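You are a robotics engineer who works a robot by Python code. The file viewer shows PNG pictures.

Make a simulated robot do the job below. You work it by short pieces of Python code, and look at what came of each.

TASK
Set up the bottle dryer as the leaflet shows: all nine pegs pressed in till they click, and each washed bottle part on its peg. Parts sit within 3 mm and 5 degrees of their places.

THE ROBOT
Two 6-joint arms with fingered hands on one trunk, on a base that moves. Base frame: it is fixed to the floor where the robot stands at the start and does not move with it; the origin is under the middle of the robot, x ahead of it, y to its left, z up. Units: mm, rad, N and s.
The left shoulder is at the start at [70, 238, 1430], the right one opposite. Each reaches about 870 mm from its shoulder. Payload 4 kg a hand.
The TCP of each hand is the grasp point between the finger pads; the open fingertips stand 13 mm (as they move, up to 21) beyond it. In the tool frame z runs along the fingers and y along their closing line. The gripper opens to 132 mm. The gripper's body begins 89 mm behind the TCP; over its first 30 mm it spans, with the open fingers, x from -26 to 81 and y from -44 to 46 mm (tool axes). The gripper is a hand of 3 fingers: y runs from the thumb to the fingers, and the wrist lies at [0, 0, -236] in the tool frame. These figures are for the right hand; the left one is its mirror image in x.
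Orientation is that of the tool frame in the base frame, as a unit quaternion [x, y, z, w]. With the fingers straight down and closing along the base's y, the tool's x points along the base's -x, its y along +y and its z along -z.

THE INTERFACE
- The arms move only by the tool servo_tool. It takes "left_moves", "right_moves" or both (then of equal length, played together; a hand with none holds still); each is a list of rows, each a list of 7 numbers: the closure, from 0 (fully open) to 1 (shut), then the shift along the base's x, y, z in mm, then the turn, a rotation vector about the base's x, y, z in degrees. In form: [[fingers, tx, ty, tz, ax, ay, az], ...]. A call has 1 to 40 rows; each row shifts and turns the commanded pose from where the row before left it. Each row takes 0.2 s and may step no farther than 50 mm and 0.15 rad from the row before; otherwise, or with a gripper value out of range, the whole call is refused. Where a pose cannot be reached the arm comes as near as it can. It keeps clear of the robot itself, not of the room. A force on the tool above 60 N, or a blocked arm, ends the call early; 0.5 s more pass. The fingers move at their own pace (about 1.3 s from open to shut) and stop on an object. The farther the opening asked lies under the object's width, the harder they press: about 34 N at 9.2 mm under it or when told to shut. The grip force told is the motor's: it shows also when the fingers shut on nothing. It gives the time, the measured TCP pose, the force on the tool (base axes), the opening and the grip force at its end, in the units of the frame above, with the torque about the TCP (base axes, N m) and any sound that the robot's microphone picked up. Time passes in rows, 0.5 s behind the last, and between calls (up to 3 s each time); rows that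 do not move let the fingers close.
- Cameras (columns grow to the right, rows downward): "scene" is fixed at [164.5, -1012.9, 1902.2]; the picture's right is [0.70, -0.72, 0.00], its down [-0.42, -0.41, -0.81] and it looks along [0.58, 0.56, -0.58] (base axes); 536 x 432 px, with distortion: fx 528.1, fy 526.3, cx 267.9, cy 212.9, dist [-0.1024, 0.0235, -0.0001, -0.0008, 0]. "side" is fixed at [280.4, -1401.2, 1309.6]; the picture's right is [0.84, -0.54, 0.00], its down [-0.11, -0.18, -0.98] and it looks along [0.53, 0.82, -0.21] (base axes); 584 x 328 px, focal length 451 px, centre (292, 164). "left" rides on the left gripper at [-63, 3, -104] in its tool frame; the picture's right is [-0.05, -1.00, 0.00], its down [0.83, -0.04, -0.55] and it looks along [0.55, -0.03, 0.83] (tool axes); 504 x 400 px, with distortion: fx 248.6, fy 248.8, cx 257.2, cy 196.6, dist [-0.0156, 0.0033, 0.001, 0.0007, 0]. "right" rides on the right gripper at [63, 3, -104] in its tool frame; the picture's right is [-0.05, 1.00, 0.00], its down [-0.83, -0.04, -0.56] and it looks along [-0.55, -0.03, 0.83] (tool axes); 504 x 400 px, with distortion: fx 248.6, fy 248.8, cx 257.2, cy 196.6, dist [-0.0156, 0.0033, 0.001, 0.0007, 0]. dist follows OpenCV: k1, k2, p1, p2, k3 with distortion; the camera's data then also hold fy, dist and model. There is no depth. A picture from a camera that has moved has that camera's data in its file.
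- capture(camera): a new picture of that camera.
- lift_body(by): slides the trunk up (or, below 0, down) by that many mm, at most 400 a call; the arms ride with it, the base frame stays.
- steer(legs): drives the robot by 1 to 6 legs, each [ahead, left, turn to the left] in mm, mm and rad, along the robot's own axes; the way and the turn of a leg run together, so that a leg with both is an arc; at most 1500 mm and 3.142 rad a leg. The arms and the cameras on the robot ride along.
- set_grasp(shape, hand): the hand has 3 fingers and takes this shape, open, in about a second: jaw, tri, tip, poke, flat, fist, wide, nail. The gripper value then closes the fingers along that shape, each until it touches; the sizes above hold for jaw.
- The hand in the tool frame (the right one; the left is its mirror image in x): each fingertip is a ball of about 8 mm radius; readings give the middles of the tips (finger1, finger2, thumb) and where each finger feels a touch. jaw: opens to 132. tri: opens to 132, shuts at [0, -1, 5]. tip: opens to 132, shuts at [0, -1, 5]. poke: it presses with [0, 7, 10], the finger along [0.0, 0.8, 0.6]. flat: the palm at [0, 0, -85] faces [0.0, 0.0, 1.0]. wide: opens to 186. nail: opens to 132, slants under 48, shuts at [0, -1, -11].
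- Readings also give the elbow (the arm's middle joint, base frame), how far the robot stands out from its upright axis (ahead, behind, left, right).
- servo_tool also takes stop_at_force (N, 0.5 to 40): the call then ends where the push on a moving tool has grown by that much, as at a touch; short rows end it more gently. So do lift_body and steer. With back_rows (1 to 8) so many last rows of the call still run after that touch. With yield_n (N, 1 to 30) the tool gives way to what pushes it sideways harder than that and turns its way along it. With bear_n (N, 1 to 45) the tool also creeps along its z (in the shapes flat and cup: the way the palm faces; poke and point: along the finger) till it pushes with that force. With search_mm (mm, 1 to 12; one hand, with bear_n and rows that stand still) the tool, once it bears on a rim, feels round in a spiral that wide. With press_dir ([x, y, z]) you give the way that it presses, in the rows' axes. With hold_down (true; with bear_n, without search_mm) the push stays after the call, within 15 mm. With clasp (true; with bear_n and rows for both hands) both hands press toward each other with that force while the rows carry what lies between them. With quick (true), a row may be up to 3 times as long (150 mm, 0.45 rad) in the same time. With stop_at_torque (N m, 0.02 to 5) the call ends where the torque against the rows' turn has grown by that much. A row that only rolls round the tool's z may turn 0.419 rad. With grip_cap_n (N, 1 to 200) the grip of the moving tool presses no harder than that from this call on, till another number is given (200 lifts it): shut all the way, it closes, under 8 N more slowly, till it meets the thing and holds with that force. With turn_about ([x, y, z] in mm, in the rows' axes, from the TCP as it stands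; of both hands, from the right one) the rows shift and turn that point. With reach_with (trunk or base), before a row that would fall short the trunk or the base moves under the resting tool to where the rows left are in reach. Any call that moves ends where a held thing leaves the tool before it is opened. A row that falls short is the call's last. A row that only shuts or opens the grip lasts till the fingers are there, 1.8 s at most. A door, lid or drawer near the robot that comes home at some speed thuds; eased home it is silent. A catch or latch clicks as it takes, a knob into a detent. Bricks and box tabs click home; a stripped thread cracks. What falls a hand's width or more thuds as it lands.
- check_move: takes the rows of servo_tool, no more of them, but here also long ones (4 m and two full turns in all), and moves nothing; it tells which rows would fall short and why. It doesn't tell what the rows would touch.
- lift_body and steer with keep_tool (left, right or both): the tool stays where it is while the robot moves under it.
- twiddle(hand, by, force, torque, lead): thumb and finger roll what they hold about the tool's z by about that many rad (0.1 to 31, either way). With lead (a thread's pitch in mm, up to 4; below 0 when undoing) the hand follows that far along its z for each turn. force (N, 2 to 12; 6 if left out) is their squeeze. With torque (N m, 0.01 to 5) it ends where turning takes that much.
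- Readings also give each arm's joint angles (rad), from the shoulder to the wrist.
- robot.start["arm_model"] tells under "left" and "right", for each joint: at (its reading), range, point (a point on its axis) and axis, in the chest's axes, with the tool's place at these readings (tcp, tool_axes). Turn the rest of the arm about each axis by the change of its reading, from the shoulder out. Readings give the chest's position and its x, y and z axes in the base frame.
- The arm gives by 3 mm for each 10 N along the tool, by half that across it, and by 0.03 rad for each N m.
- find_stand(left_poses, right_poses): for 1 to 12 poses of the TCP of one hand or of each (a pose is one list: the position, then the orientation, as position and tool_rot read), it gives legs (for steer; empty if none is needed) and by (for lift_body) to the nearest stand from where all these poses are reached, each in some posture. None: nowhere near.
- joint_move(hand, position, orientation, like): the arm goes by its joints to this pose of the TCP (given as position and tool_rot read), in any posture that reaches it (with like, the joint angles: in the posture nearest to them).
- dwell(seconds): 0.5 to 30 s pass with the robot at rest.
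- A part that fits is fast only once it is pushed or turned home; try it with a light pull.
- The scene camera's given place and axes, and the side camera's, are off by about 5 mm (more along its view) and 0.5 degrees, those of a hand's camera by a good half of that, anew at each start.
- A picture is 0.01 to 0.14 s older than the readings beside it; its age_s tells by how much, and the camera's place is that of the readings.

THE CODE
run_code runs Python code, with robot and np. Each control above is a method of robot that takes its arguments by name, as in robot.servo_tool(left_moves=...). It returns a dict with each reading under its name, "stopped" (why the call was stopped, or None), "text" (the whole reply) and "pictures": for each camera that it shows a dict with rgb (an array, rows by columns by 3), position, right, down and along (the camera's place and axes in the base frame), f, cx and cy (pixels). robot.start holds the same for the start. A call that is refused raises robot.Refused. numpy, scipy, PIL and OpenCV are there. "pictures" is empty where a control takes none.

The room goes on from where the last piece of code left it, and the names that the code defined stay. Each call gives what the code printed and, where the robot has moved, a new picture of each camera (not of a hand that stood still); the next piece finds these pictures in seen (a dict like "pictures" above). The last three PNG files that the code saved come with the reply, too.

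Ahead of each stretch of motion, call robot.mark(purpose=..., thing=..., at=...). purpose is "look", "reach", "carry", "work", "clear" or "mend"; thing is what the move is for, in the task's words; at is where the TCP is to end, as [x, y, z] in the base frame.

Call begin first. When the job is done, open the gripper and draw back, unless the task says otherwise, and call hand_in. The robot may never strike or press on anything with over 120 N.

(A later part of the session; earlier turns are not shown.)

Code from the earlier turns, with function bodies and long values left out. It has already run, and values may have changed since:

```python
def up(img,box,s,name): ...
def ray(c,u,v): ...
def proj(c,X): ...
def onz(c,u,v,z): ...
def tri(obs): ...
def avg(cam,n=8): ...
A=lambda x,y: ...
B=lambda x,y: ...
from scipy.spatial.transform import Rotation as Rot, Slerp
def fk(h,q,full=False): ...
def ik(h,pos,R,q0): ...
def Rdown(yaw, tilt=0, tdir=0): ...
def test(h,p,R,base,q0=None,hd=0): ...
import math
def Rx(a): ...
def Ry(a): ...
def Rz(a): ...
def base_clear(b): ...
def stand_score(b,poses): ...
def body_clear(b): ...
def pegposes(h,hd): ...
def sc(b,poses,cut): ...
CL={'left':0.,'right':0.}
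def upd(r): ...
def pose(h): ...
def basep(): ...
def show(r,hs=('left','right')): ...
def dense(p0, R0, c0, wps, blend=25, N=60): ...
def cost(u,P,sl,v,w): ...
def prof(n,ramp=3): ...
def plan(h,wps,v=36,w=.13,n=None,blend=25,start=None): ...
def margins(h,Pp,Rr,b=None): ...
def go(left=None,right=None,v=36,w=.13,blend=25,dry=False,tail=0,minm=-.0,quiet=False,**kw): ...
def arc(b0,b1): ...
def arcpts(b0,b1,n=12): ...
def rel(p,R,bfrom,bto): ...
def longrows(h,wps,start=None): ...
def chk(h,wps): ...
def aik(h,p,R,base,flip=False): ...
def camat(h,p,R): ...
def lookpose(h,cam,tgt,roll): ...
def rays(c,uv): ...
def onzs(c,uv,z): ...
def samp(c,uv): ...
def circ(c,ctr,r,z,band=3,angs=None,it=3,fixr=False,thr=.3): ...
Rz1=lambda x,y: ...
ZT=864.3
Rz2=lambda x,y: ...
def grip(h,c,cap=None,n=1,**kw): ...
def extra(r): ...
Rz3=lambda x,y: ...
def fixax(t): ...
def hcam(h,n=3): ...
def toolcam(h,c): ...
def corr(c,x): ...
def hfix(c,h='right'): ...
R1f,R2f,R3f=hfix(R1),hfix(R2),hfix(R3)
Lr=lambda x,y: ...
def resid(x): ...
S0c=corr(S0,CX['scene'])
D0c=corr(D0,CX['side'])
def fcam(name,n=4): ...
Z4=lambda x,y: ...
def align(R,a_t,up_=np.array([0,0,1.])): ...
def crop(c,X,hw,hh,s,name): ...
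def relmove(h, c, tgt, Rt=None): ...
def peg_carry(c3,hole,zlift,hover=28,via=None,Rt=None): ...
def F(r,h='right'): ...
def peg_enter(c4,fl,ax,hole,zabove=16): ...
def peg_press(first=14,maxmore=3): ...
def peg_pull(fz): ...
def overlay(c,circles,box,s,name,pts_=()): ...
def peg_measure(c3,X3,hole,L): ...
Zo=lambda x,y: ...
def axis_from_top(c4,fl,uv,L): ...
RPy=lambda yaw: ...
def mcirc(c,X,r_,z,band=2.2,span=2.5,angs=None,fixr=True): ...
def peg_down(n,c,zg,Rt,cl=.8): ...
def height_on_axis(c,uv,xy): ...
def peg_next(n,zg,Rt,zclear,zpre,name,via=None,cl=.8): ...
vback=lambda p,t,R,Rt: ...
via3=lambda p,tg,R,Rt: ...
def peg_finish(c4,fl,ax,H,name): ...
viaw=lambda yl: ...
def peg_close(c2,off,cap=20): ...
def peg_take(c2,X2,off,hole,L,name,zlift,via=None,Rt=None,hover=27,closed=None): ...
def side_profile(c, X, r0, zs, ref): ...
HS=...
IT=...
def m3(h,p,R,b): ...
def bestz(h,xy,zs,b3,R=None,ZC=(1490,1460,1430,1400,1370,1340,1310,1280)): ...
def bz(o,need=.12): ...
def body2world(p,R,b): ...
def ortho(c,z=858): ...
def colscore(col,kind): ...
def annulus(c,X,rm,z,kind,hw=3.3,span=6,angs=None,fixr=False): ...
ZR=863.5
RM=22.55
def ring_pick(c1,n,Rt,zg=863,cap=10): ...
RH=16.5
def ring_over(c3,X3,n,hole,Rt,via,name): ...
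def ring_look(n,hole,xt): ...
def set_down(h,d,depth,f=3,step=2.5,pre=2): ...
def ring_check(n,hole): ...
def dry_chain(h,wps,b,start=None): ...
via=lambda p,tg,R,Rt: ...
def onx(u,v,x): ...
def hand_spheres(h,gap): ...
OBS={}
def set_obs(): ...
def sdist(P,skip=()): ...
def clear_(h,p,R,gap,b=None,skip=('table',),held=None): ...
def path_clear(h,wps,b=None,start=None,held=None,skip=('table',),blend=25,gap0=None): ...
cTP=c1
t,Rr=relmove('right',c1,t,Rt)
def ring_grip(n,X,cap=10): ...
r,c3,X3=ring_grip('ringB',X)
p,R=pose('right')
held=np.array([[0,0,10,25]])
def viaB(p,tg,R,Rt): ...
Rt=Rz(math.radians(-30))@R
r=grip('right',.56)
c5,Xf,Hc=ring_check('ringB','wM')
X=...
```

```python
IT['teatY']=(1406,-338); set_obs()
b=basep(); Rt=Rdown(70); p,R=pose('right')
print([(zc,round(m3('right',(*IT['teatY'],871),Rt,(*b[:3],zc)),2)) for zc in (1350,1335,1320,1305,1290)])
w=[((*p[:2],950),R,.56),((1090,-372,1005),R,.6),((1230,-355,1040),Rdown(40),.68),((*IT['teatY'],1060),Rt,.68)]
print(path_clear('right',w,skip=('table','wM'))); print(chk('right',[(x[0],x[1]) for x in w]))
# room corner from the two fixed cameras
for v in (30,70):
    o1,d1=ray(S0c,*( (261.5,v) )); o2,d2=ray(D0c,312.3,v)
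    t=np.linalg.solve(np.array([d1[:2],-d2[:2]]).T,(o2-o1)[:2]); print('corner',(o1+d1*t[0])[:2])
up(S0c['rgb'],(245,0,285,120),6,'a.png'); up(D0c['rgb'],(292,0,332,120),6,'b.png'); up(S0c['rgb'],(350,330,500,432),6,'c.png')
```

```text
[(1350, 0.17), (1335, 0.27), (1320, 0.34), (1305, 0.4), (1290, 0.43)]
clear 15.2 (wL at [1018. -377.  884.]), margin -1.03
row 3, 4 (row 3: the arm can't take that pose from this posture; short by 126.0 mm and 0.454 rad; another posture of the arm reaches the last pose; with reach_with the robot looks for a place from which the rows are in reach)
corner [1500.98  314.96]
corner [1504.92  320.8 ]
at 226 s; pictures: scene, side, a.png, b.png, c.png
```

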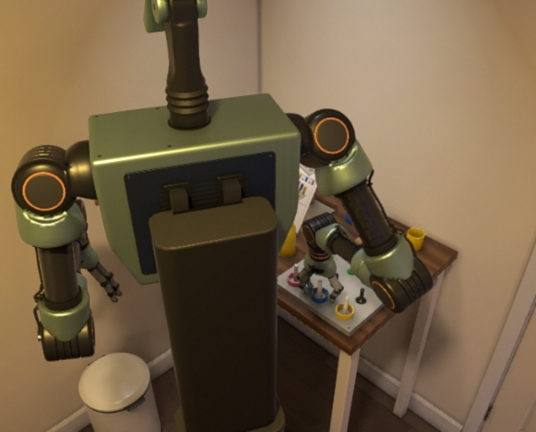

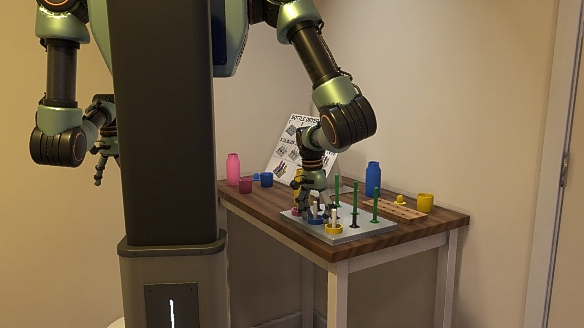

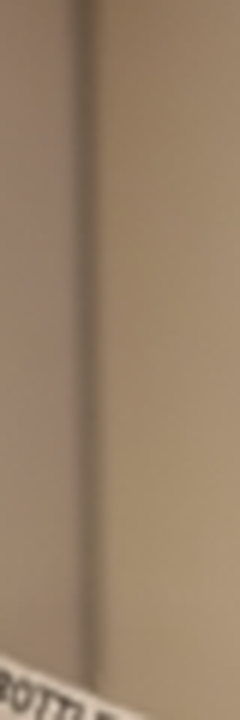

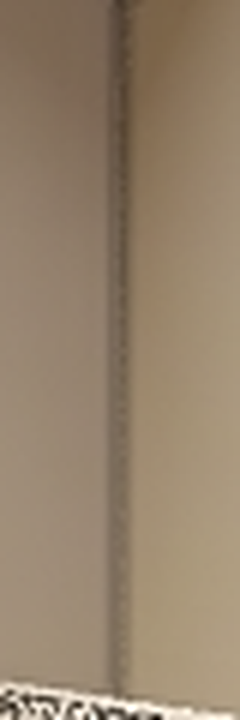

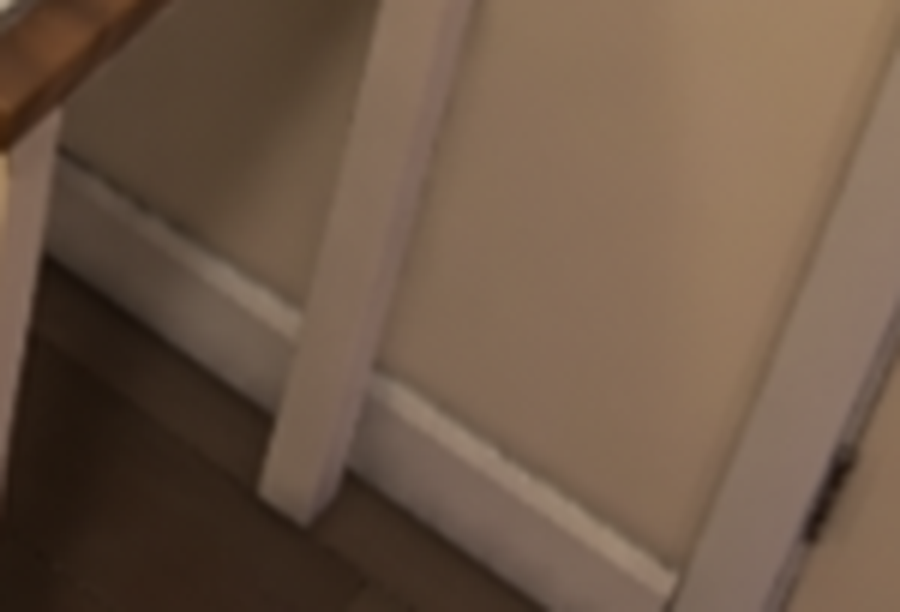

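```python
for x,y in [(520,608),(352,470),(270,412),(50,255)]: print('skirt foot',onz(S0c,350+x/6-.5,330+y/6-.5,0))
print('leg foot',onz(S0c,350+305/6-.5,330+528/6-.5,0),onz(S0c,350+258/6-.5,330+492/6-.5,0),onz(S0c,350+335/6-.5,330+500/6-.5,0))
for z in (1000,1020,1045):
    print(z)
    for y in (-280,-310,-340,-370):
        print('  ',y,[round(m3('right',(x,y,z),Rdown(40),b),2) for x in (1080,1130,1180,1230,1280,1330,1380,1406)])
```

```text
skirt foot [1460.15 -688.81    0.  ]
skirt foot [1474.84 -546.89    0.  ]
skirt foot [1475.76 -478.47    0.  ]
skirt foot [1478.99 -283.98    0.  ]
leg foot [1413.92 -548.37    0.  ] [1415.74 -508.81    0.  ] [1446.51 -551.36   -0.  ]
1000
   -280 [0.2, 0.27, 0.32, 0.35, 0.37, 0.41, 0.37, -0.01]
   -310 [0.31, 0.38, 0.42, 0.43, 0.43, 0.44, 0.47, 0.17]
   -340 [0.37, 0.34, 0.31, 0.34, 0.39, 0.45, 0.5, 0.29]
   -370 [0.15, 0.03, 0.06, 0.16, 0.26, 0.36, 0.45, 0.37]
1020
   -280 [0.16, 0.24, 0.29, 0.32, 0.34, 0.37, 0.44, 0.12]
   -310 [0.29, 0.38, 0.41, 0.41, 0.4, 0.4, 0.44, 0.28]
   -340 [0.32, 0.22, 0.21, 0.26, 0.34, 0.41, 0.45, 0.38]
   -370 [-1.01, -1.03, -1.01, 0.02, 0.18, 0.31, 0.41, 0.45]
1045
   -280 [0.12, 0.21, 0.26, 0.28, 0.29, 0.31, 0.38, 0.26]
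   -310 [0.28, 0.37, 0.34, 0.36, 0.37, 0.35, 0.38, 0.38]
   -340 [0.15, 0.01, 0.05, 0.15, 0.26, 0.36, 0.4, 0.42]
   -370 [-1.12, -1.12, -1.08, -1.02, 0.06, 0.24, 0.36, 0.42]
at 226 s; pictures: none, as the robot has not moved
```

```python
w=[((*p[:2],950),R,.56),((1085,-335,1003),R,.6),((1230,-315,1015),Rdown(40),.68),((1340,-325,1045),Rdown(60),.68),((*IT['teatY'],1052),Rt,.68)]
print(path_clear('right',w,skip=('table','wM'))); print(chk('right',[(x[0],x[1]) for x in w]))
robot.mark(purpose="reach",thing="yellow teat",at=[1406,-339,871])
r=go(right=w,v=40)
cH=hcam('right',6)
r=upd(robot.lift_body(by=-125)); show(r,['right'])
c1=hcam('right',6)
up(cH['rgb'],(150,130,450,390),4,'a.png')
up(c1['rgb'],(170,80,420,390),3.5,'b.png')
```

```text
clear 15.2 (wL at [1018. -377.  884.]), margin 0.28
every row is in reach
right fingertips at the last pose, as 
right rows 15 min margin 0.278 at 3 q end [ 0.57  0.86  0.    0.83  0.69 -1.6  -2.26] elbow [1124. -480. 1302.]
t 230.0 stopped: None base [ 601.8 -430.8   61.1 1460.3]
  right [1407.4 -337.4 1049.6] z [-0.003, 0.005, -1.0] x [-0.341, -0.94, -0.003] F [0.4, -0.3, 0.1] M [-0.01, 0.05, -0.01] gap 43.2 grip 0.1
     q [0.579, 0.864, 0.0, 0.817, 0.696, -1.597, -2.276] tips [[11.9, 30.4, 4.4], [-12.3, 28.6, 5.0], [-0.4, -29.7, 3.3]]
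  + right joints allow a turn about the tool's z of [5.236, -0.698]
t 232.0 stopped: None base [ 601.8 -430.8   61.1 1336. ]
  right [1408.5 -338.2  924.4] z [-0.002, 0.006, -1.0] x [-0.341, -0.94, -0.005] F [0.5, -0.4, 0.5] M [-0.03, -0.02, 0.02] gap 43.2 grip 0.1
     q [0.578, 0.866, 0.0, 0.82, 0.698, -1.597, -2.272] tips [[11.9, 30.4, 4.4], [-12.3, 28.6, 5.0], [-0.4, -29.7, 3.3]]
at 232 s; pictures: scene, right, left, side, a.png, b.png
```

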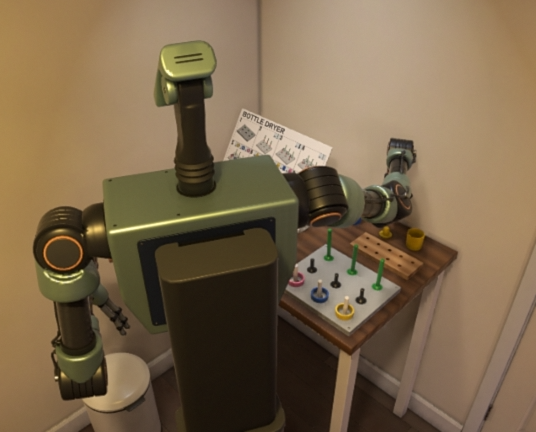

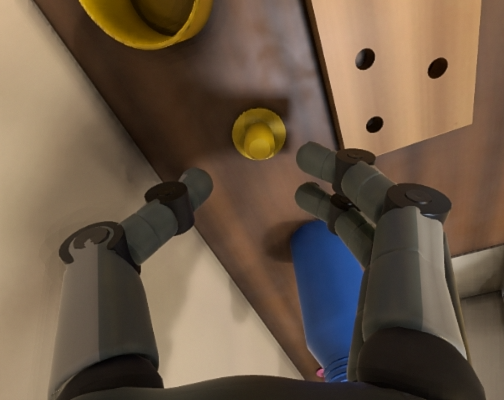

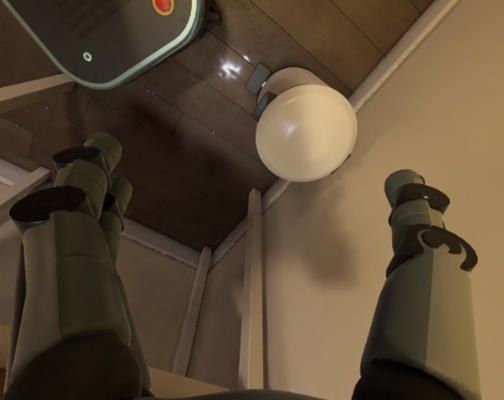

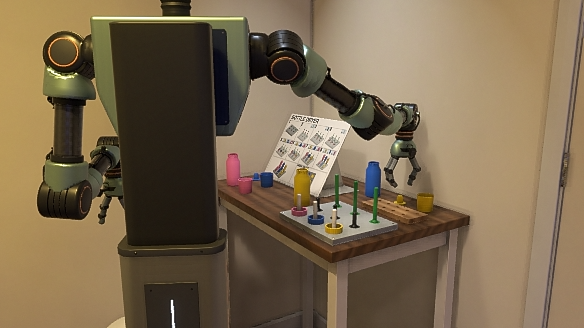

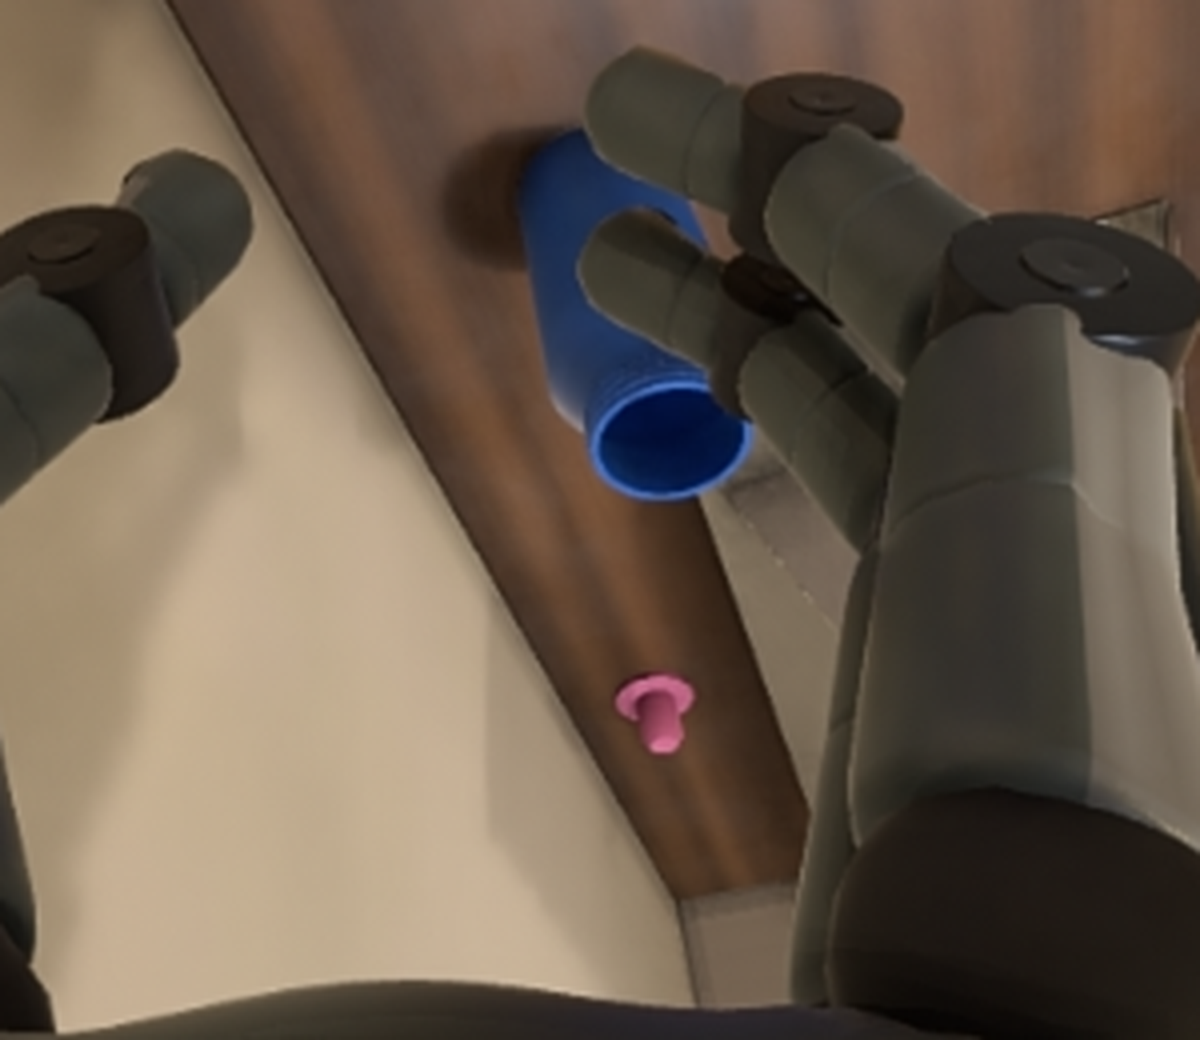

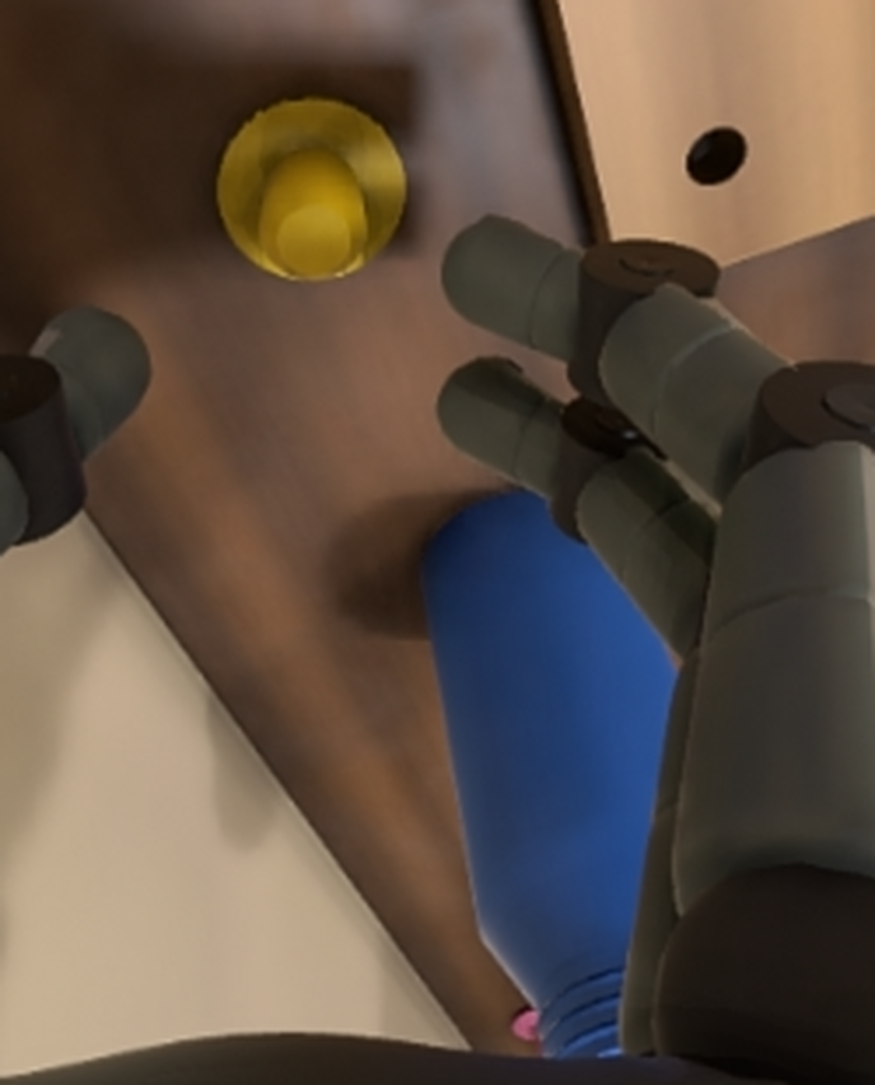

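```python
zH=lambda x,y:(150+x/4-.5,130+y/4-.5)
print('teat P',onz(cH,*zH(655,698),852),tri([(cH,*zH(655,698)),(cTP,150+609/3-.5,100+657/3-.5)]),height_on_axis(cH,zH(663,743),onz(cH,*zH(655,698),852)))
for q in [(170,0),(360,345),(560,700),(680,900),(795,882)]: print('edge',onz(cH,*zH(*q),847))
print('stand back edge',onz(cH,*zH(700,497),850),onz(cH,*zH(806,810),850))
print('blue bottle',annulus(cH,IT['botB'],18,971,'B',hw=2.2,angs=np.r_[-150:150:5]))
ZF=851.5
def teat_find(c,n,span=4):
    return mcirc(c,(*IT[n],ZF),20,ZF,band=2.5,span=span)
TC=np.array([-1,2.4,0.])
def teat_pick(h,c1,n,Rt,zg=871,cap=10,tc=None):
    tc=TC if tc is None else tc
    X,rr,e=teat_find(c1,n); print('teat',X,round(e,2)); assert e<.3
    t=np.array([*X[:2],zg-4.5])-Rt@(tc+[0,0,4.5]); t,Rr=relmove(h,c1,t,Rt); p=pose(h)[0]
    r=go(**{h:[((*t[:2],p[2]-(p[2]-t[2])*.35),Rr,.7),(t,Rr,.7)]},v=18,blend=6,quiet=True); print(pose(h)[0],'F',r[h+'_ft_force'],r.get(h+'_touch'),r['stopped'])
    c2=hcam(h); X2,_,e=circ(c2,X,20,ZF,2.5,fixr=True); pb,Rb=c2['tool']; off=Rb.T@(np.array([*X2[:2],pb[2]-4.5])-pb); print('in tool',off,round(e,2))
    d=Rb@(off-tc-[0,0,4.5]); d[2]=0
    rows=([[.7,float(d[0]),float(d[1]),0,0,0,0]] if 1.2<np.linalg.norm(d)<6 else [])+[[1,0,0,0,0,0,0]]*3
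    r=upd(robot.servo_tool(**{h+'_moves':rows},grip_cap_n=cap)); CL[h]=1
    print('gap',r[h+'_finger_gap'],'grip',r[h+'_finger_force'],'tips',r[h+'_fingertips'],'touch',r.get(h+'_touch'),'F',F(r,h),r.get('heard'),r['stopped'])
    c3=hcam(h); X3,rr,e=circ(c3,X2,20,ZF,2.5,fixr=True); pb,Rb=c3['tool']
    print('held',X3,round(e,2),'in tool',Rb.T@(X3-pb),pb)
    overlay(c3,[(X3,20),((*X3[:2],880),7)],(180,100,340,250),5,'a.png')
    return r,c3,X3
r,c3,X3=teat_pick('right',c1,'teatY',Rt)
```

```text
teat P [1456.62   80.87  852.  ] (array([1456.44,   78.2 ,  852.85]), [0.7292023580469268, 0.7292023580470487]) [1457.28   80.77  876.32]
edge [1496.62 -332.31  847.  ]
edge [1500.09 -184.34  847.  ]
edge [1504.19   70.65  847.  ]
edge [1503.8   313.07  847.  ]
edge [1429.91  319.23  847.  ]
stand back edge [1398.63  -52.45  850.  ] [1406.25  227.43  850.  ]
blue bottle (array([1394.14, -211.52,  971.  ]), np.float64(18.86600534896173), np.float64(0.624665282264804))
teat [1406.29 -336.29  851.5 ] 0.16
[1407.  -338.6  870.3] F [0.3, -0.5, 0.0] None None
in tool [-1.48  2.    4.49] 0.2
gap 12.7 grip 9.8 tips [[12.3, 13.8, 5.1], [-11.5, 15.2, 5.0], [-0.3, -12.9, 4.3]] touch [[8.5, 9.5, 4.8], [-7.9, 9.7, 5.1], [-0.8, -7.0, 4.2]] F [0.07 0.12 0.16] None None
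held [1404.48 -337.18  851.5 ] 0.42 in tool [-1.    2.44 19.2 ] [1406.38 -338.92  870.71]
at 236 s; pictures: scene, right, side, a.png
```

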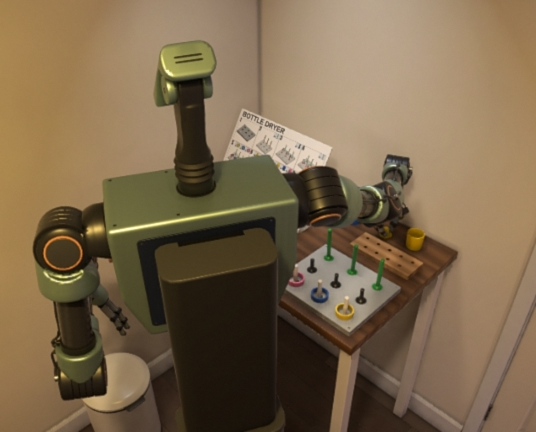

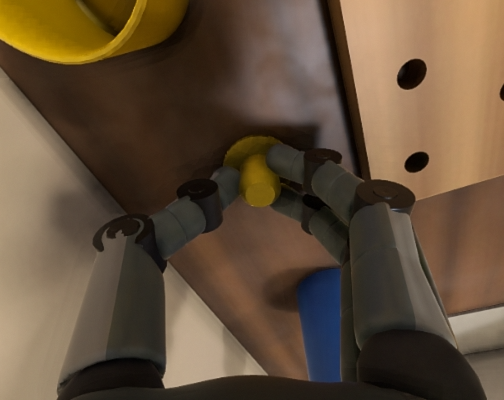

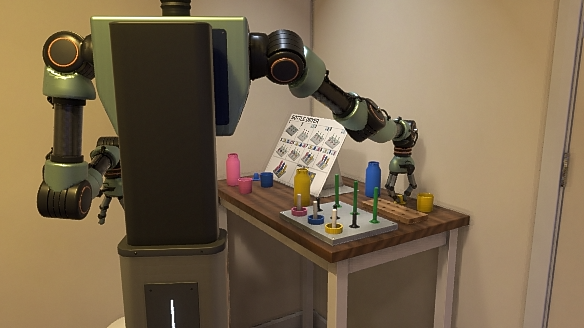

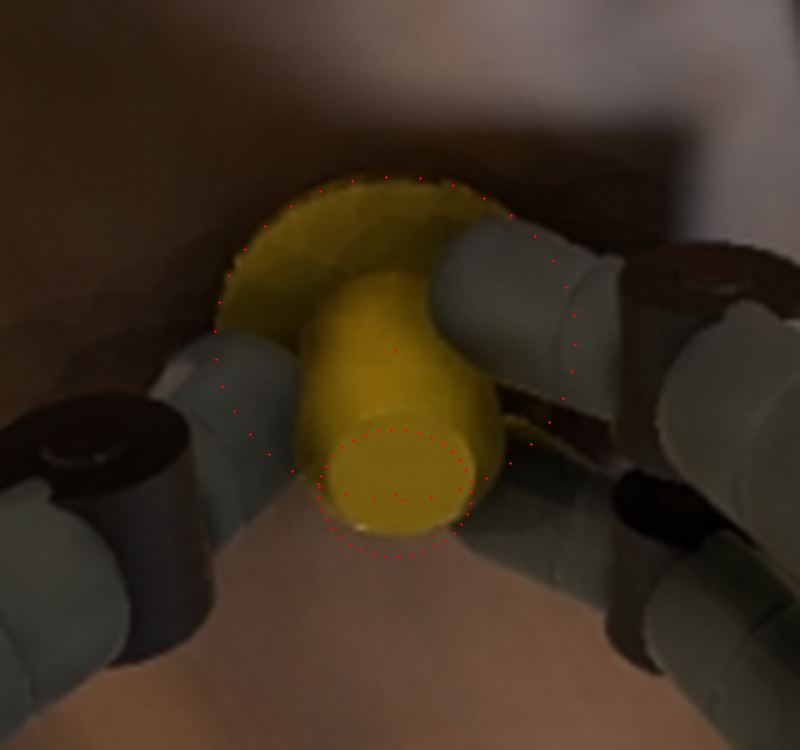

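```python
IT['teatP']=(1456.5,79); IT['botB']=(1394.5,-211.8); set_obs(); OBS.pop('teatY')
ZPW=ZT+62.3
def teat_look(h,n,hole,xt):
    c4=hcam(h); pb,Rb=c4['tool']; X=pb+Rb@xt; xb=Rb[:,0]*(1 if h=='right' else -1); yaw=math.degrees(math.atan2(xb[1],xb[0]))
    X4,_,e=mcirc(c4,X,20,X[2],band=1.8,span=1.5,angs=yaw+np.r_[-35:76:4]*(1 if h=='left' else -1))
    Xr,_,er=annulus(c4,HS[hole],RM,ZT+RH,n[-1],span=4,fixr=True)
    Hc,_,eh=mcirc(c4,(*HS[hole],ZT),11,ZT+1,band=1.6,span=2,angs=yaw+np.r_[-110:111:5])
    D=[]
    for k in HS:
        uv=proj(c4,(*HS[k],ZT))[0]
        if k[0]!='w' and 15<uv[0]<490 and 15<uv[1]<370:
            C,_,ek=circ(c4,(*HS[k],ZT),16,ZT,3.5,fixr=True)
            if ek<.25: D.append((k,(C[:2]-HS[k]).round(1).tolist()))
    print('teat',X4,round(e,2),'slip',X4-X,'flange',Hc,round(eh,2),'ring',Xr,round(er,2),D)
    overlay(c4,[(X4,20),(X4+[0,0,25],7),(Hc,11),(Xr,RM)],(180,50,340,240),5,'a.png',[(*Hc[:2],ZT+25)])
    return c4,X4,Hc
robot.mark(purpose="carry",thing="yellow teat",at=[1016,-468,930])
r=upd(robot.lift_body(by=153))
pb,Rb=c3['tool']; xt=Rb.T@(X3-pb); p,R=pose('right'); Rt=Rz(math.radians(-45))@Rb
tg=np.array([*HS['wR'],ZPW+3.5+7])-Rt@xt+[0,1.5,0]
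w=[((1240,-335,1020),Rz(math.radians(-20))@Rb,1),((1110,-345,1008),Rt,1),((1040,-410,980),Rt,1),(tg+[0,8,10],Rt,1),(tg,Rt,1)]
print(tg,path_clear('right',w,held=np.array([[0,2,12,15],[0,2,21,20]]),gap0=13,skip=('table','wR'))); print(chk('right',[(x[0],x[1]) for x in w]))
r=go(right=w,v=34,blend=30)
c4,X4,Hc=teat_look('right','teatY','wR',xt)
```

```text
[1016.62 -469.37  956.31] clear 21.0 (gM at [1159. -341. 1012.]), margin 0.11
every row is in reach
right fingertips at the last pose, as 
right rows 16 min margin 0.112 at 16 q end [-1.04  1.15  0.    2.21  0.6  -0.97 -0.23] elbow [1052. -711. 1392.]
t 242.7 stopped: None base [ 601.8 -430.8   61.1 1488.9]
  right [1016.9 -471.4  957.3] z [0.001, -0.004, -1.0] x [-0.907, -0.422, 0.001] F [-0.5, 0.8, 0.2] M [0.0, -0.01, 0.0] gap 12.8 grip 10.3
     q [-1.045, 1.161, 0.0, 2.203, 0.599, -0.956, -0.213] tips [[12.3, 13.8, 5.1], [-11.9, 13.3, 5.1], [-0.3, -12.9, 4.3]]
  + right_touch [[7.9, 8.4, 5.0], [-8.0, 8.9, 5.3], [0.1, -8.0, 4.2]]
  + right joints allow a turn about the tool's z of [3.142, -2.793]
teat [1017.03 -469.52  939.11] 0.06 slip [-0.09 -0.42  0.  ] flange [1016.11 -468.09  865.3 ] 0.09 ring [1014.71 -467.34  880.8 ] 0.64 [('gR', [-0.0, 0.7]), ('gL', [-1.4, -0.0])]
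at 243 s; pictures: scene, right, left, side, a.png
```

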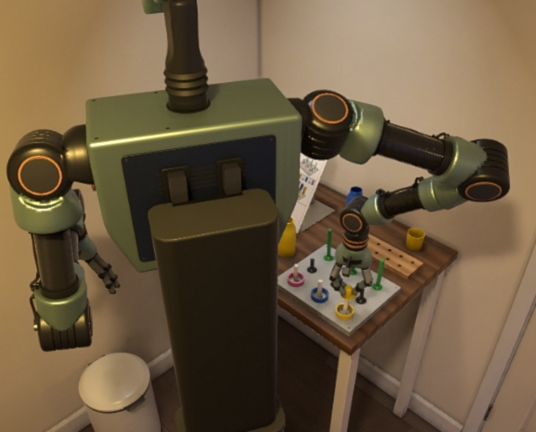

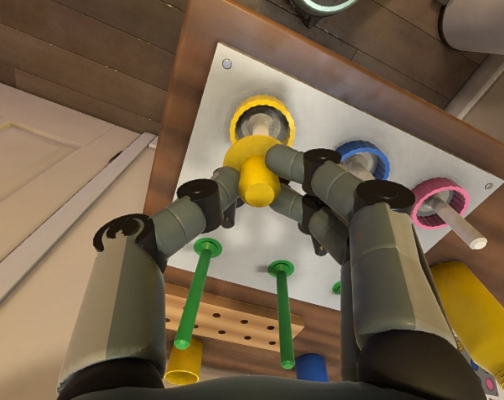

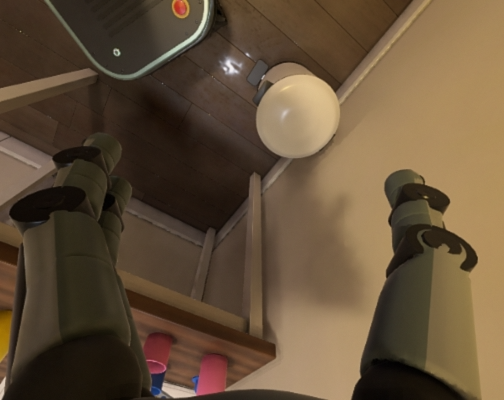

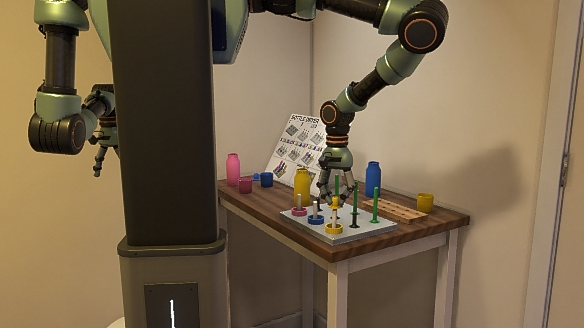

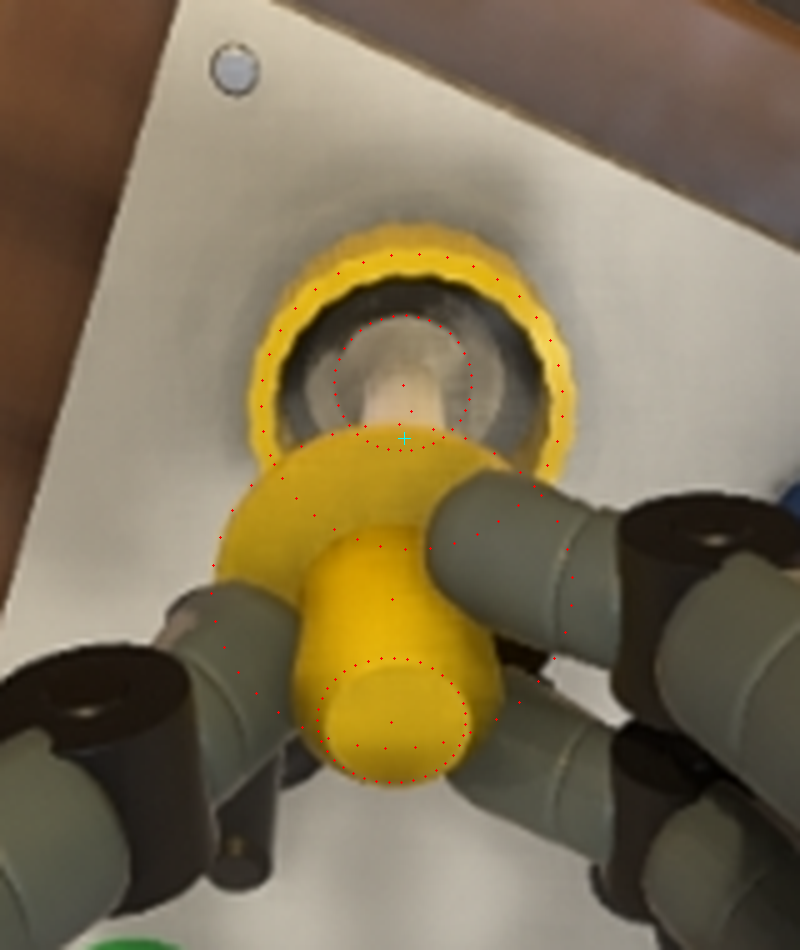

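```python
r=set_down('right',[-.7,1.1],42,f=2.5,step=4,pre=3)
c5=hcam('right'); pb,Rb=c5['tool']; print('teat flange top z',(pb+Rb@xt))
Dx=fcam('side'); zD=crop(Dx,[*HS['wR'],905],18,18,18,'b.png')
up(c5['rgb'],(180,70,340,240),4,'a.png')
```

```text
down 29.2 [1015.7 -468.6  928.1] F [0.2, -0.7, 0.9] [[8.0, 9.3, 5.2], [-9.2, 8.9, 5.3], [-0.1, -9.1, 3.7]] stopped in row 9 (right hand): None
teat flange top z [1016.46 -466.    910.36]
at 245 s; pictures: scene, right, side, b.png, a.png
```

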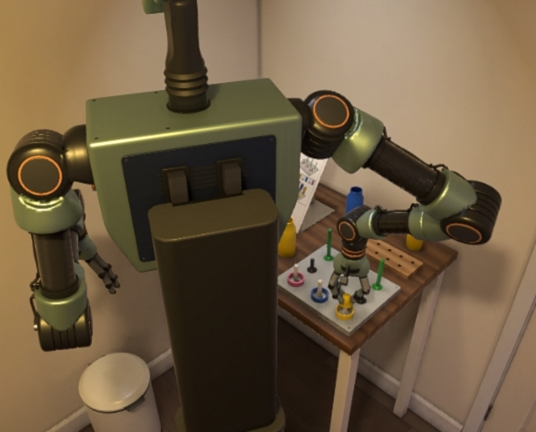

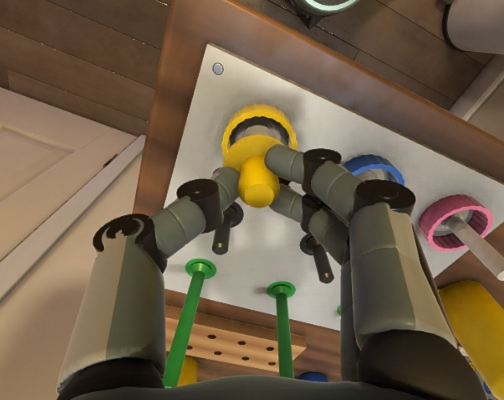

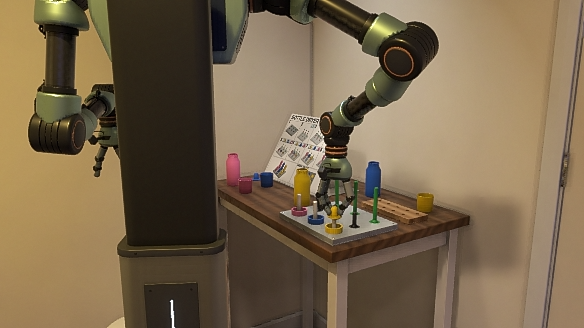

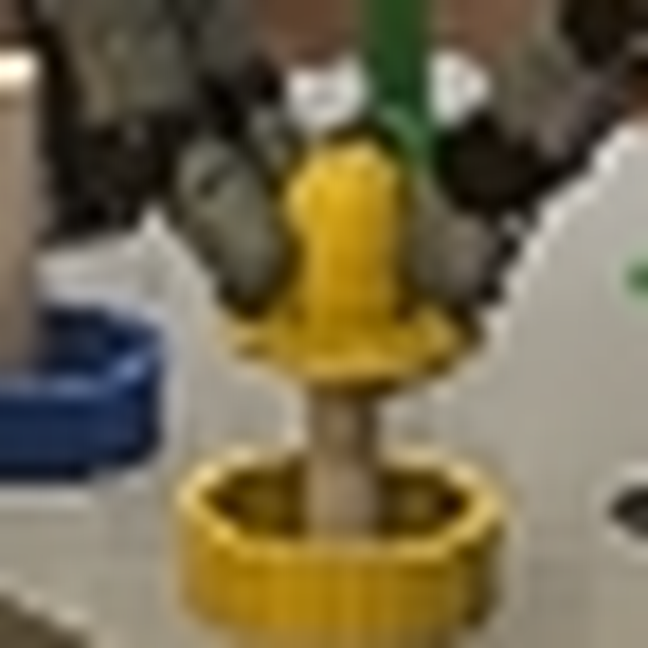

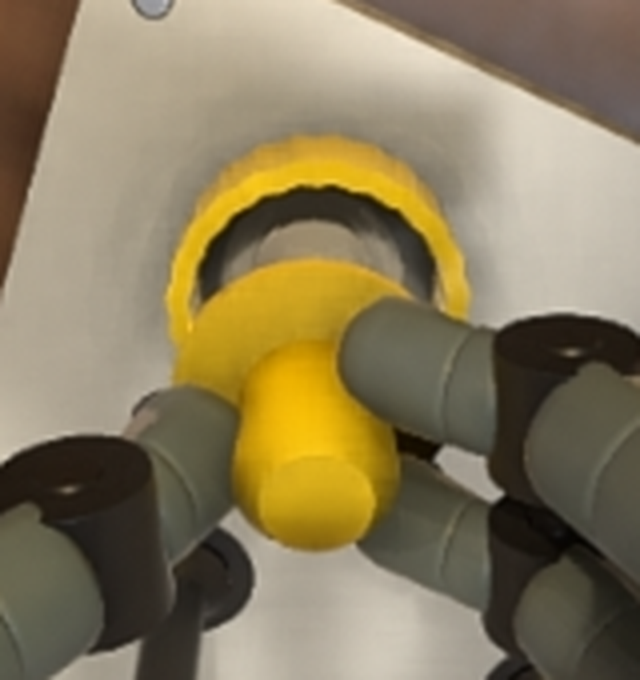

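```python
robot.mark(purpose="clear",thing="yellow teat",at=[1016,-468,965])
r=grip('right',.7)
def teat_check(h,n,hole,z0=909):
    c=hcam(h,4); pb,Rb=c['tool']; xb=Rb[:,0]*(1 if h=='right' else -1); yaw=math.degrees(math.atan2(xb[1],xb[0]))
    Xr,_,er=annulus(c,HS[hole],RM,ZT+RH,n[-1],span=4,fixr=True,angs=yaw+np.r_[-70:71:4])
    for z in (z0-3,z0,z0+3):
        X,rr,e=mcirc(c,(*HS[hole],z),20,z,band=2,span=2,angs=yaw+np.r_[-120:121:4],fixr=False); print(z,X,round(rr,2),round(e,2))
    X,rr,e=mcirc(c,(*HS[hole],z0),20,z0,band=2,span=2,angs=yaw+np.r_[-120:121:4])
    Xt,rt,et=mcirc(c,X+[0,0,25],6.7,z0+25,band=1.3,span=1.5,fixr=False); print('flange',X,'top',Xt,round(rt,2),round(et,2),'ring',Xr)
    overlay(c,[(X,20),(Xt,rt),(Xr,RM)],(180,70,340,240),5,'a.png'); return c
c5=teat_check('right','teatY','wR')
Dx=fcam('side'); zD=crop(Dx,[*HS['wR'],905],18,18,18,'b.png')
```

```text
906 [1018.16 -465.86  906.  ] 20.3 0.12
909 [1016.76 -466.5   909.  ] 19.85 0.12
912 [1015.52 -466.83  912.  ] 19.57 0.12
flange [1016.9  -466.37  909.  ] top [1018.02 -465.29  934.  ] 7.04 0.1 ring [1015.65 -465.97  880.8 ]
at 246 s; pictures: scene, right, side, a.png, b.png
```

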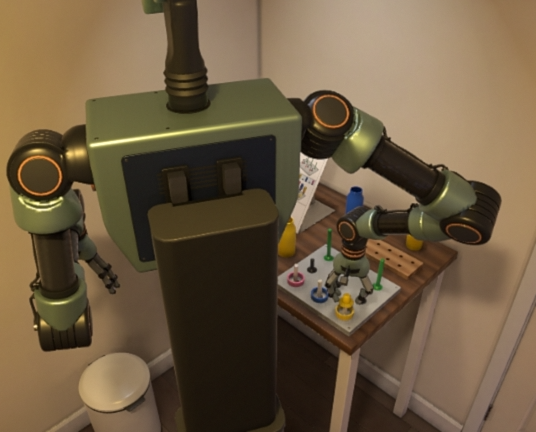

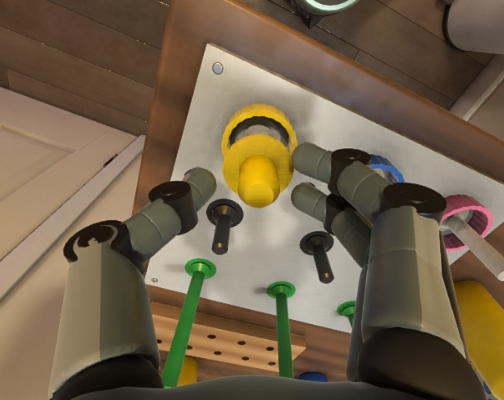

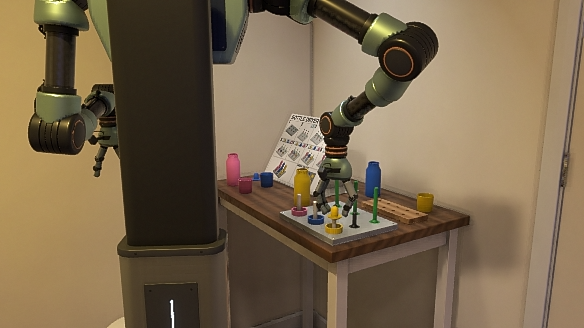

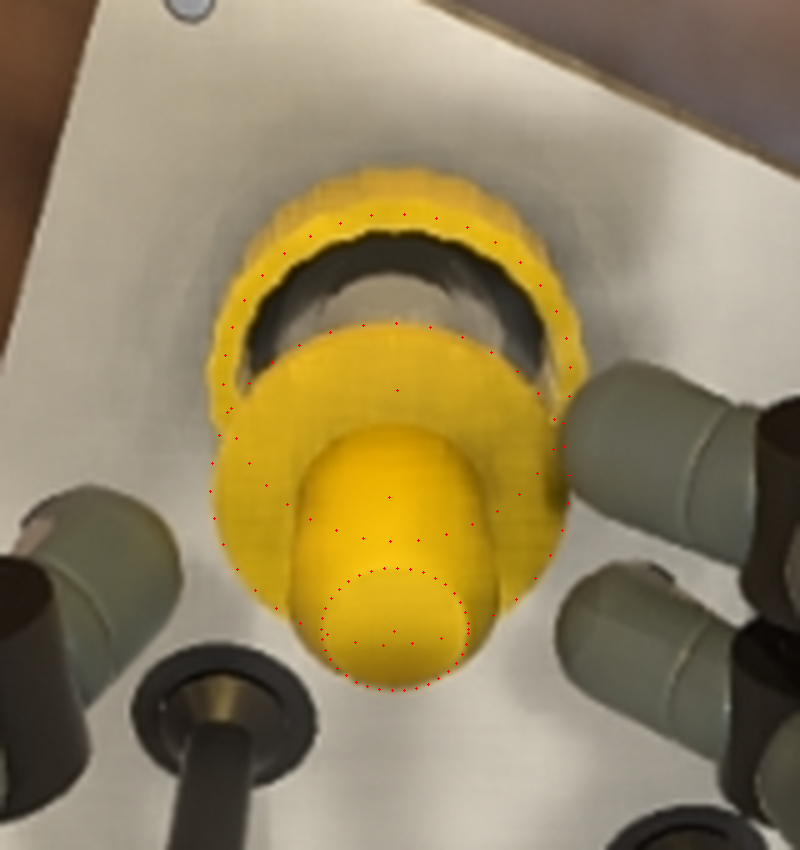

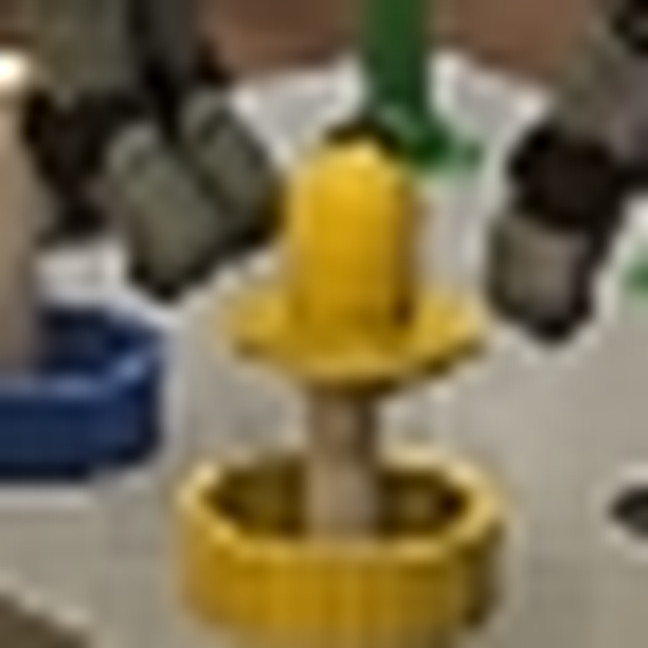

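```python
zs=lambda x,y:(20+x/7-.5,60+y/7-.5)
def ony(c,uv,y):
    o,d=ray(c,*uv); return o+d*(y-o[1])/d[1]
tcp0=np.array([634.6,-58.1,1031.])
for n,q,dy in [('box far top',(1003,418),-10),('box far bot',(1005,478),-10),('cam outer',(680,457),10),('cam low',(730,502),0),('body L',(818,450),30),('body R',(965,480),-30),('wr cyl L',(808,340),8),('wr cyl R',(958,340),-8),('wrist hous R',(985,170),-45),('wrist top',(905,90),-40),('cone bot',(730,285),-20),('cone top',(730,108),-20),('tube bot',(600,280),-48),('tube top',(600,150),-48),('green bot',(400,345),-75),('green top',(400,150),-75)]:
    print(n,(ony(D0c,zs(*q),-58.1+dy)-tcp0).round(0))
up(D0c['rgb'],(105,65,175,175),11,'a.png')
```

```text
box far top [ 50. -10. 130.]
box far bot [ 49. -10. 104.]
cam outer [-77.  10. 121.]
cam low [-61.   0. 102.]
body L [-17.  30. 117.]
body R [ 27. -30. 107.]
wr cyl L [-23.   8. 166.]
wr cyl R [ 34.  -8. 164.]
wrist hous R [ 40. -45. 235.]
wrist top [ 11. -40. 267.]
cone bot [-58. -20. 192.]
cone top [-52. -20. 261.]
tube bot [-112.  -48.  198.]
tube top [-108.  -48.  247.]
green bot [-188.  -75.  179.]
green top [-181.  -75.  249.]
at 246 s; pictures: a.png
```

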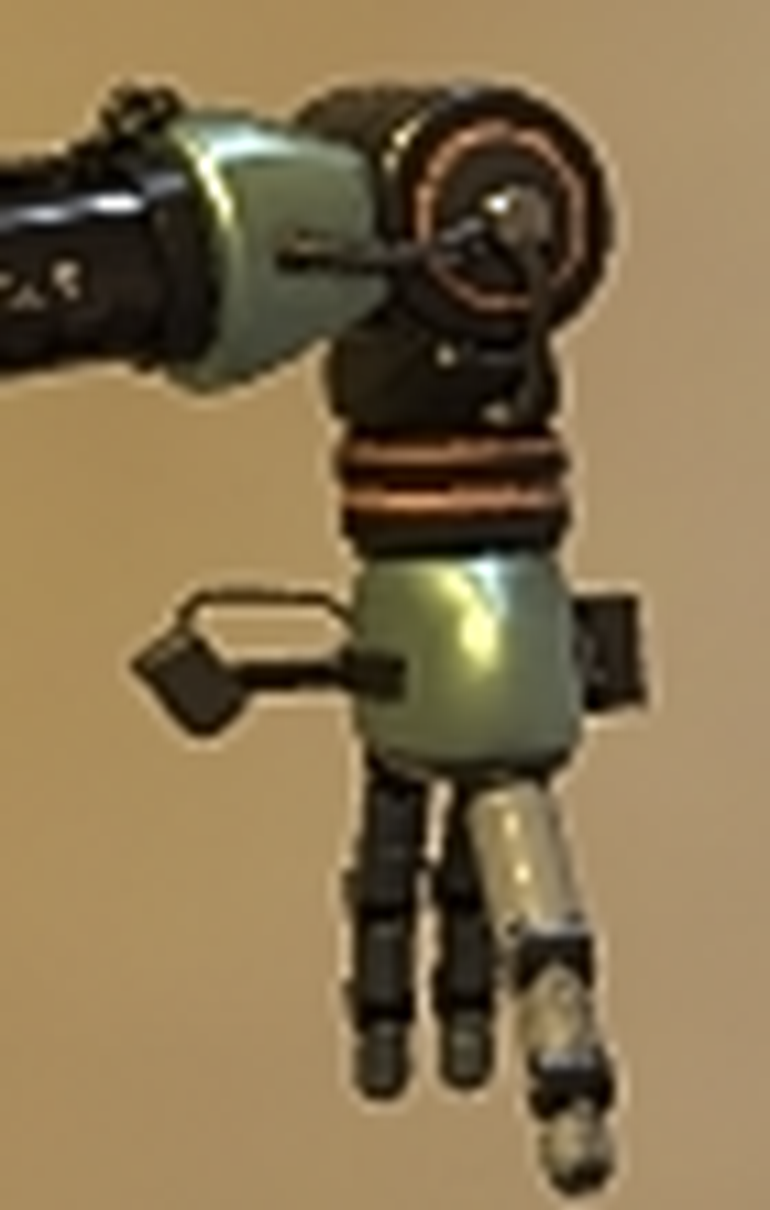

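```python
def hand_spheres(h,gap):
    s=1 if h=='right' else -1; S=[]
    yk=np.interp(gap,[0,27,43,65,132],[22,32,38.5,47,64]); ym=np.interp(gap,[0,27,43,65,132],[41,47,51,55.5,56])
    for x,sg in ((12,1),(-12,1),(0,-1)):
        ch=[np.array([x,sg*(gap/2+8),5.]),np.array([x,sg*yk,-15.]),np.array([x,sg*ym,-46.]),np.array([x,sg*30,-85.])]; rr=[8.5,10.5,12,12]
        for i in range(3):
            for t in (0,.33,.66): S.append([*(ch[i]*(1-t)+ch[i+1]*t),rr[i] if t==0 else min(rr[i],rr[i+1])])
    for y in (-22,0,22):
        for z in (-108,-125): S.append([0,y,z,27])
    S+=[[66*s,3,-110,17],[45*s,0,-120,12],[-32*s,-8,-110,13],[-32*s,8,-110,13],[-32*s,-8,-124,13],[-32*s,8,-124,13],[0,0,-150,30],[0,0,-170,30],[0,0,-195,32]]
    return np.array(S)
import functools
hand_spheres=functools.lru_cache(200)(hand_spheres)
def arm_spheres(h,q,b):
    s=1 if h=='left' else -1; Rb=Rz(math.radians(b[2])); sh=Rb@np.array([71,238*s,0])+[b[0],b[1],b[3]]
    R2=Rb@Ry(-q[0])@Rx(s*q[1]); R3=R2@Ry(-q[3]); el=sh+R2@np.array([30,0,-320]); wr=el+R3@np.array([-30,0,-315]); ax=R3[:,2]; pit=R3@Rz(s*q[4])[:,1]
    S=[[*(wr+pit*d),38] for d in (-20,0,20)]+[[*(wr+ax*d),r_] for d,r_ in ((30,34),(55,35),(78,29),(95,26),(110,26),(125,26),(140,26),(155,26),(172,27),(195,37),(230,45),(275,50))]
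    S+=[[*(el+R2[:,1]*d),62] for d in (-15,15)]+[[*(el+(sh-el)*t),52] for t in (.25,.5,.75)]+[[*sh,72]]
    return np.array(S)
LF0=np.array([1207.3,-133,851.4]); LFU=np.array([146.2,-3,259.4]); LFV=np.array([9.6,418,0])
def sdist(P,skip=()):
    d={}
    for n,(x,y,r_,top) in OBS.items():
        if n in skip: continue
        dr=np.hypot(P[:,0]-x,P[:,1]-y)-r_; dz=P[:,2]-top
        d[n]=np.hypot(np.maximum(dr,0),np.maximum(dz,0))+np.minimum(np.maximum(dr,dz),0)
    Q=P-LF0; b_=np.clip(Q@LFV/(LFV@LFV),0,1); Q=Q-b_[:,None]*LFV; a=np.clip(Q@LFU/(LFU@LFU),0,1)
    d['leaf']=np.linalg.norm(Q-a[:,None]*LFU,axis=1)-3
    for yb in (-54,205):
        ex=(P[:,0]-(1392-(P[:,2]-851)*.2)); v=np.stack([np.abs(P[:,1]-yb)-3,ex,P[:,2]-1090,1207+(P[:,2]-851)*.56-P[:,0]],1); d['brace%d'%yb]=np.linalg.norm(np.maximum(v,0),axis=1)
    d['wallB']=1507+.012*P[:,1]-P[:,0]; d['wallL']=360-P[:,1]
    if 'table' not in skip:
        v=np.stack([950-P[:,0],-548-P[:,1],P[:,2]-850],1); d['table']=np.linalg.norm(np.maximum(v,0),axis=1)+np.minimum(v.max(1),0)
    return d
def clear_(h,p,R,gap,b=None,skip=('table',),held=None,full=False):
    S=hand_spheres(h,round(gap))
    if held is not None: S=np.vstack([S,held])
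    P=S[:,:3]@R.T+p; rad=S[:,3]
    if b is not None:
        q,m,el,d=aik(h,p,R,b)
        if q is not None: A_=arm_spheres(h,q,b); P=np.vstack([P,A_[:,:3]]); rad=np.r_[rad,A_[:,3]]
    d=sdist(P,skip); o=sorted((round(float((v-rad).min()),1),n) for n,v in d.items())
    return o[:4] if full else o[0]
OBS['teatYp']=(*HS['wR'],20,938)
from scipy.optimize import differential_evolution
def teatP_pose(h,x):
    yaw,tx,ty=x[4:7]
    R=Rot.from_rotvec(np.radians([tx,ty,0])).as_matrix()@Rdown(yaw)
    return np.array([*IT['teatP'],869.])-R@np.array([0,2.4,4.5]),R,(x[0],x[1],x[2],x[3])
def obj(x,h):
    p,R,b=teatP_pose(h,x); bc=base_clear(b); m=aik(h,p,R,b)[1]
    pen=max(0,35-bc)*.5+max(0,.06-m)*150
    if m<-.1: return 40+pen
    c=min(clear_(h,p+[0,0,dz],R,36,b)[0] for dz in (0,40))
    c=min(c,min(clear_(h,p+[0,0,dz],R,36)[0] for dz in (90,130,170)))
    return -min(c,30)+pen
import time
for h,bd in (('left',[(780,1000),(-340,-100),(-60,40),(1400,1490),(110,250),(-25,25),(-12,12)]),('right',[(760,1000),(-340,-100),(0,95),(1400,1490),(-70,70),(-25,25),(-12,12)])):
    t0=time.time(); s=differential_evolution(obj,bd,args=(h,),maxiter=28,popsize=9,seed=1,polish=False)
    p,R,b=teatP_pose(h,s.x); print(h,round(-s.fun,1),s.x.round(1),R[:,2],aik(h,p,R,b)[:3],round(base_clear(b)),clear_(h,p,R,36,b,full=True),round(time.time()-t0))
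```

```text
left 15.9 [ 859.9 -207.5  -56.8 1460.   146.2  -19.    -5.8] [ 0.1  -0.33 -0.94] (array([-1.07,  1.09,  0.  ,  1.06,  2.77, -0.55, -2.88]), 0.08007635604134067, array([1272.26,  115.44, 1363.04])) 45 [(15.9, 'wallB'), (19.0, 'leaf'), (39.3, 'brace205'), (106.5, 'brace-54')] 11
right 16.3 [ 973.3 -114.5   68.9 1482.2   30.9   20.4   -6.1] [ 0.1   0.35 -0.93] (array([-0.45,  0.52,  0.  ,  1.71,  0.49, -0.87, -0.84]), 0.6804831940547759, array([1335.27, -279.55, 1219.46])) 96 [(16.7, 'wallB'), (19.0, 'leaf'), (45.2, 'brace-54'), (102.3, 'brace205')] 12
at 246 s; pictures: none, as the robot has not moved
```

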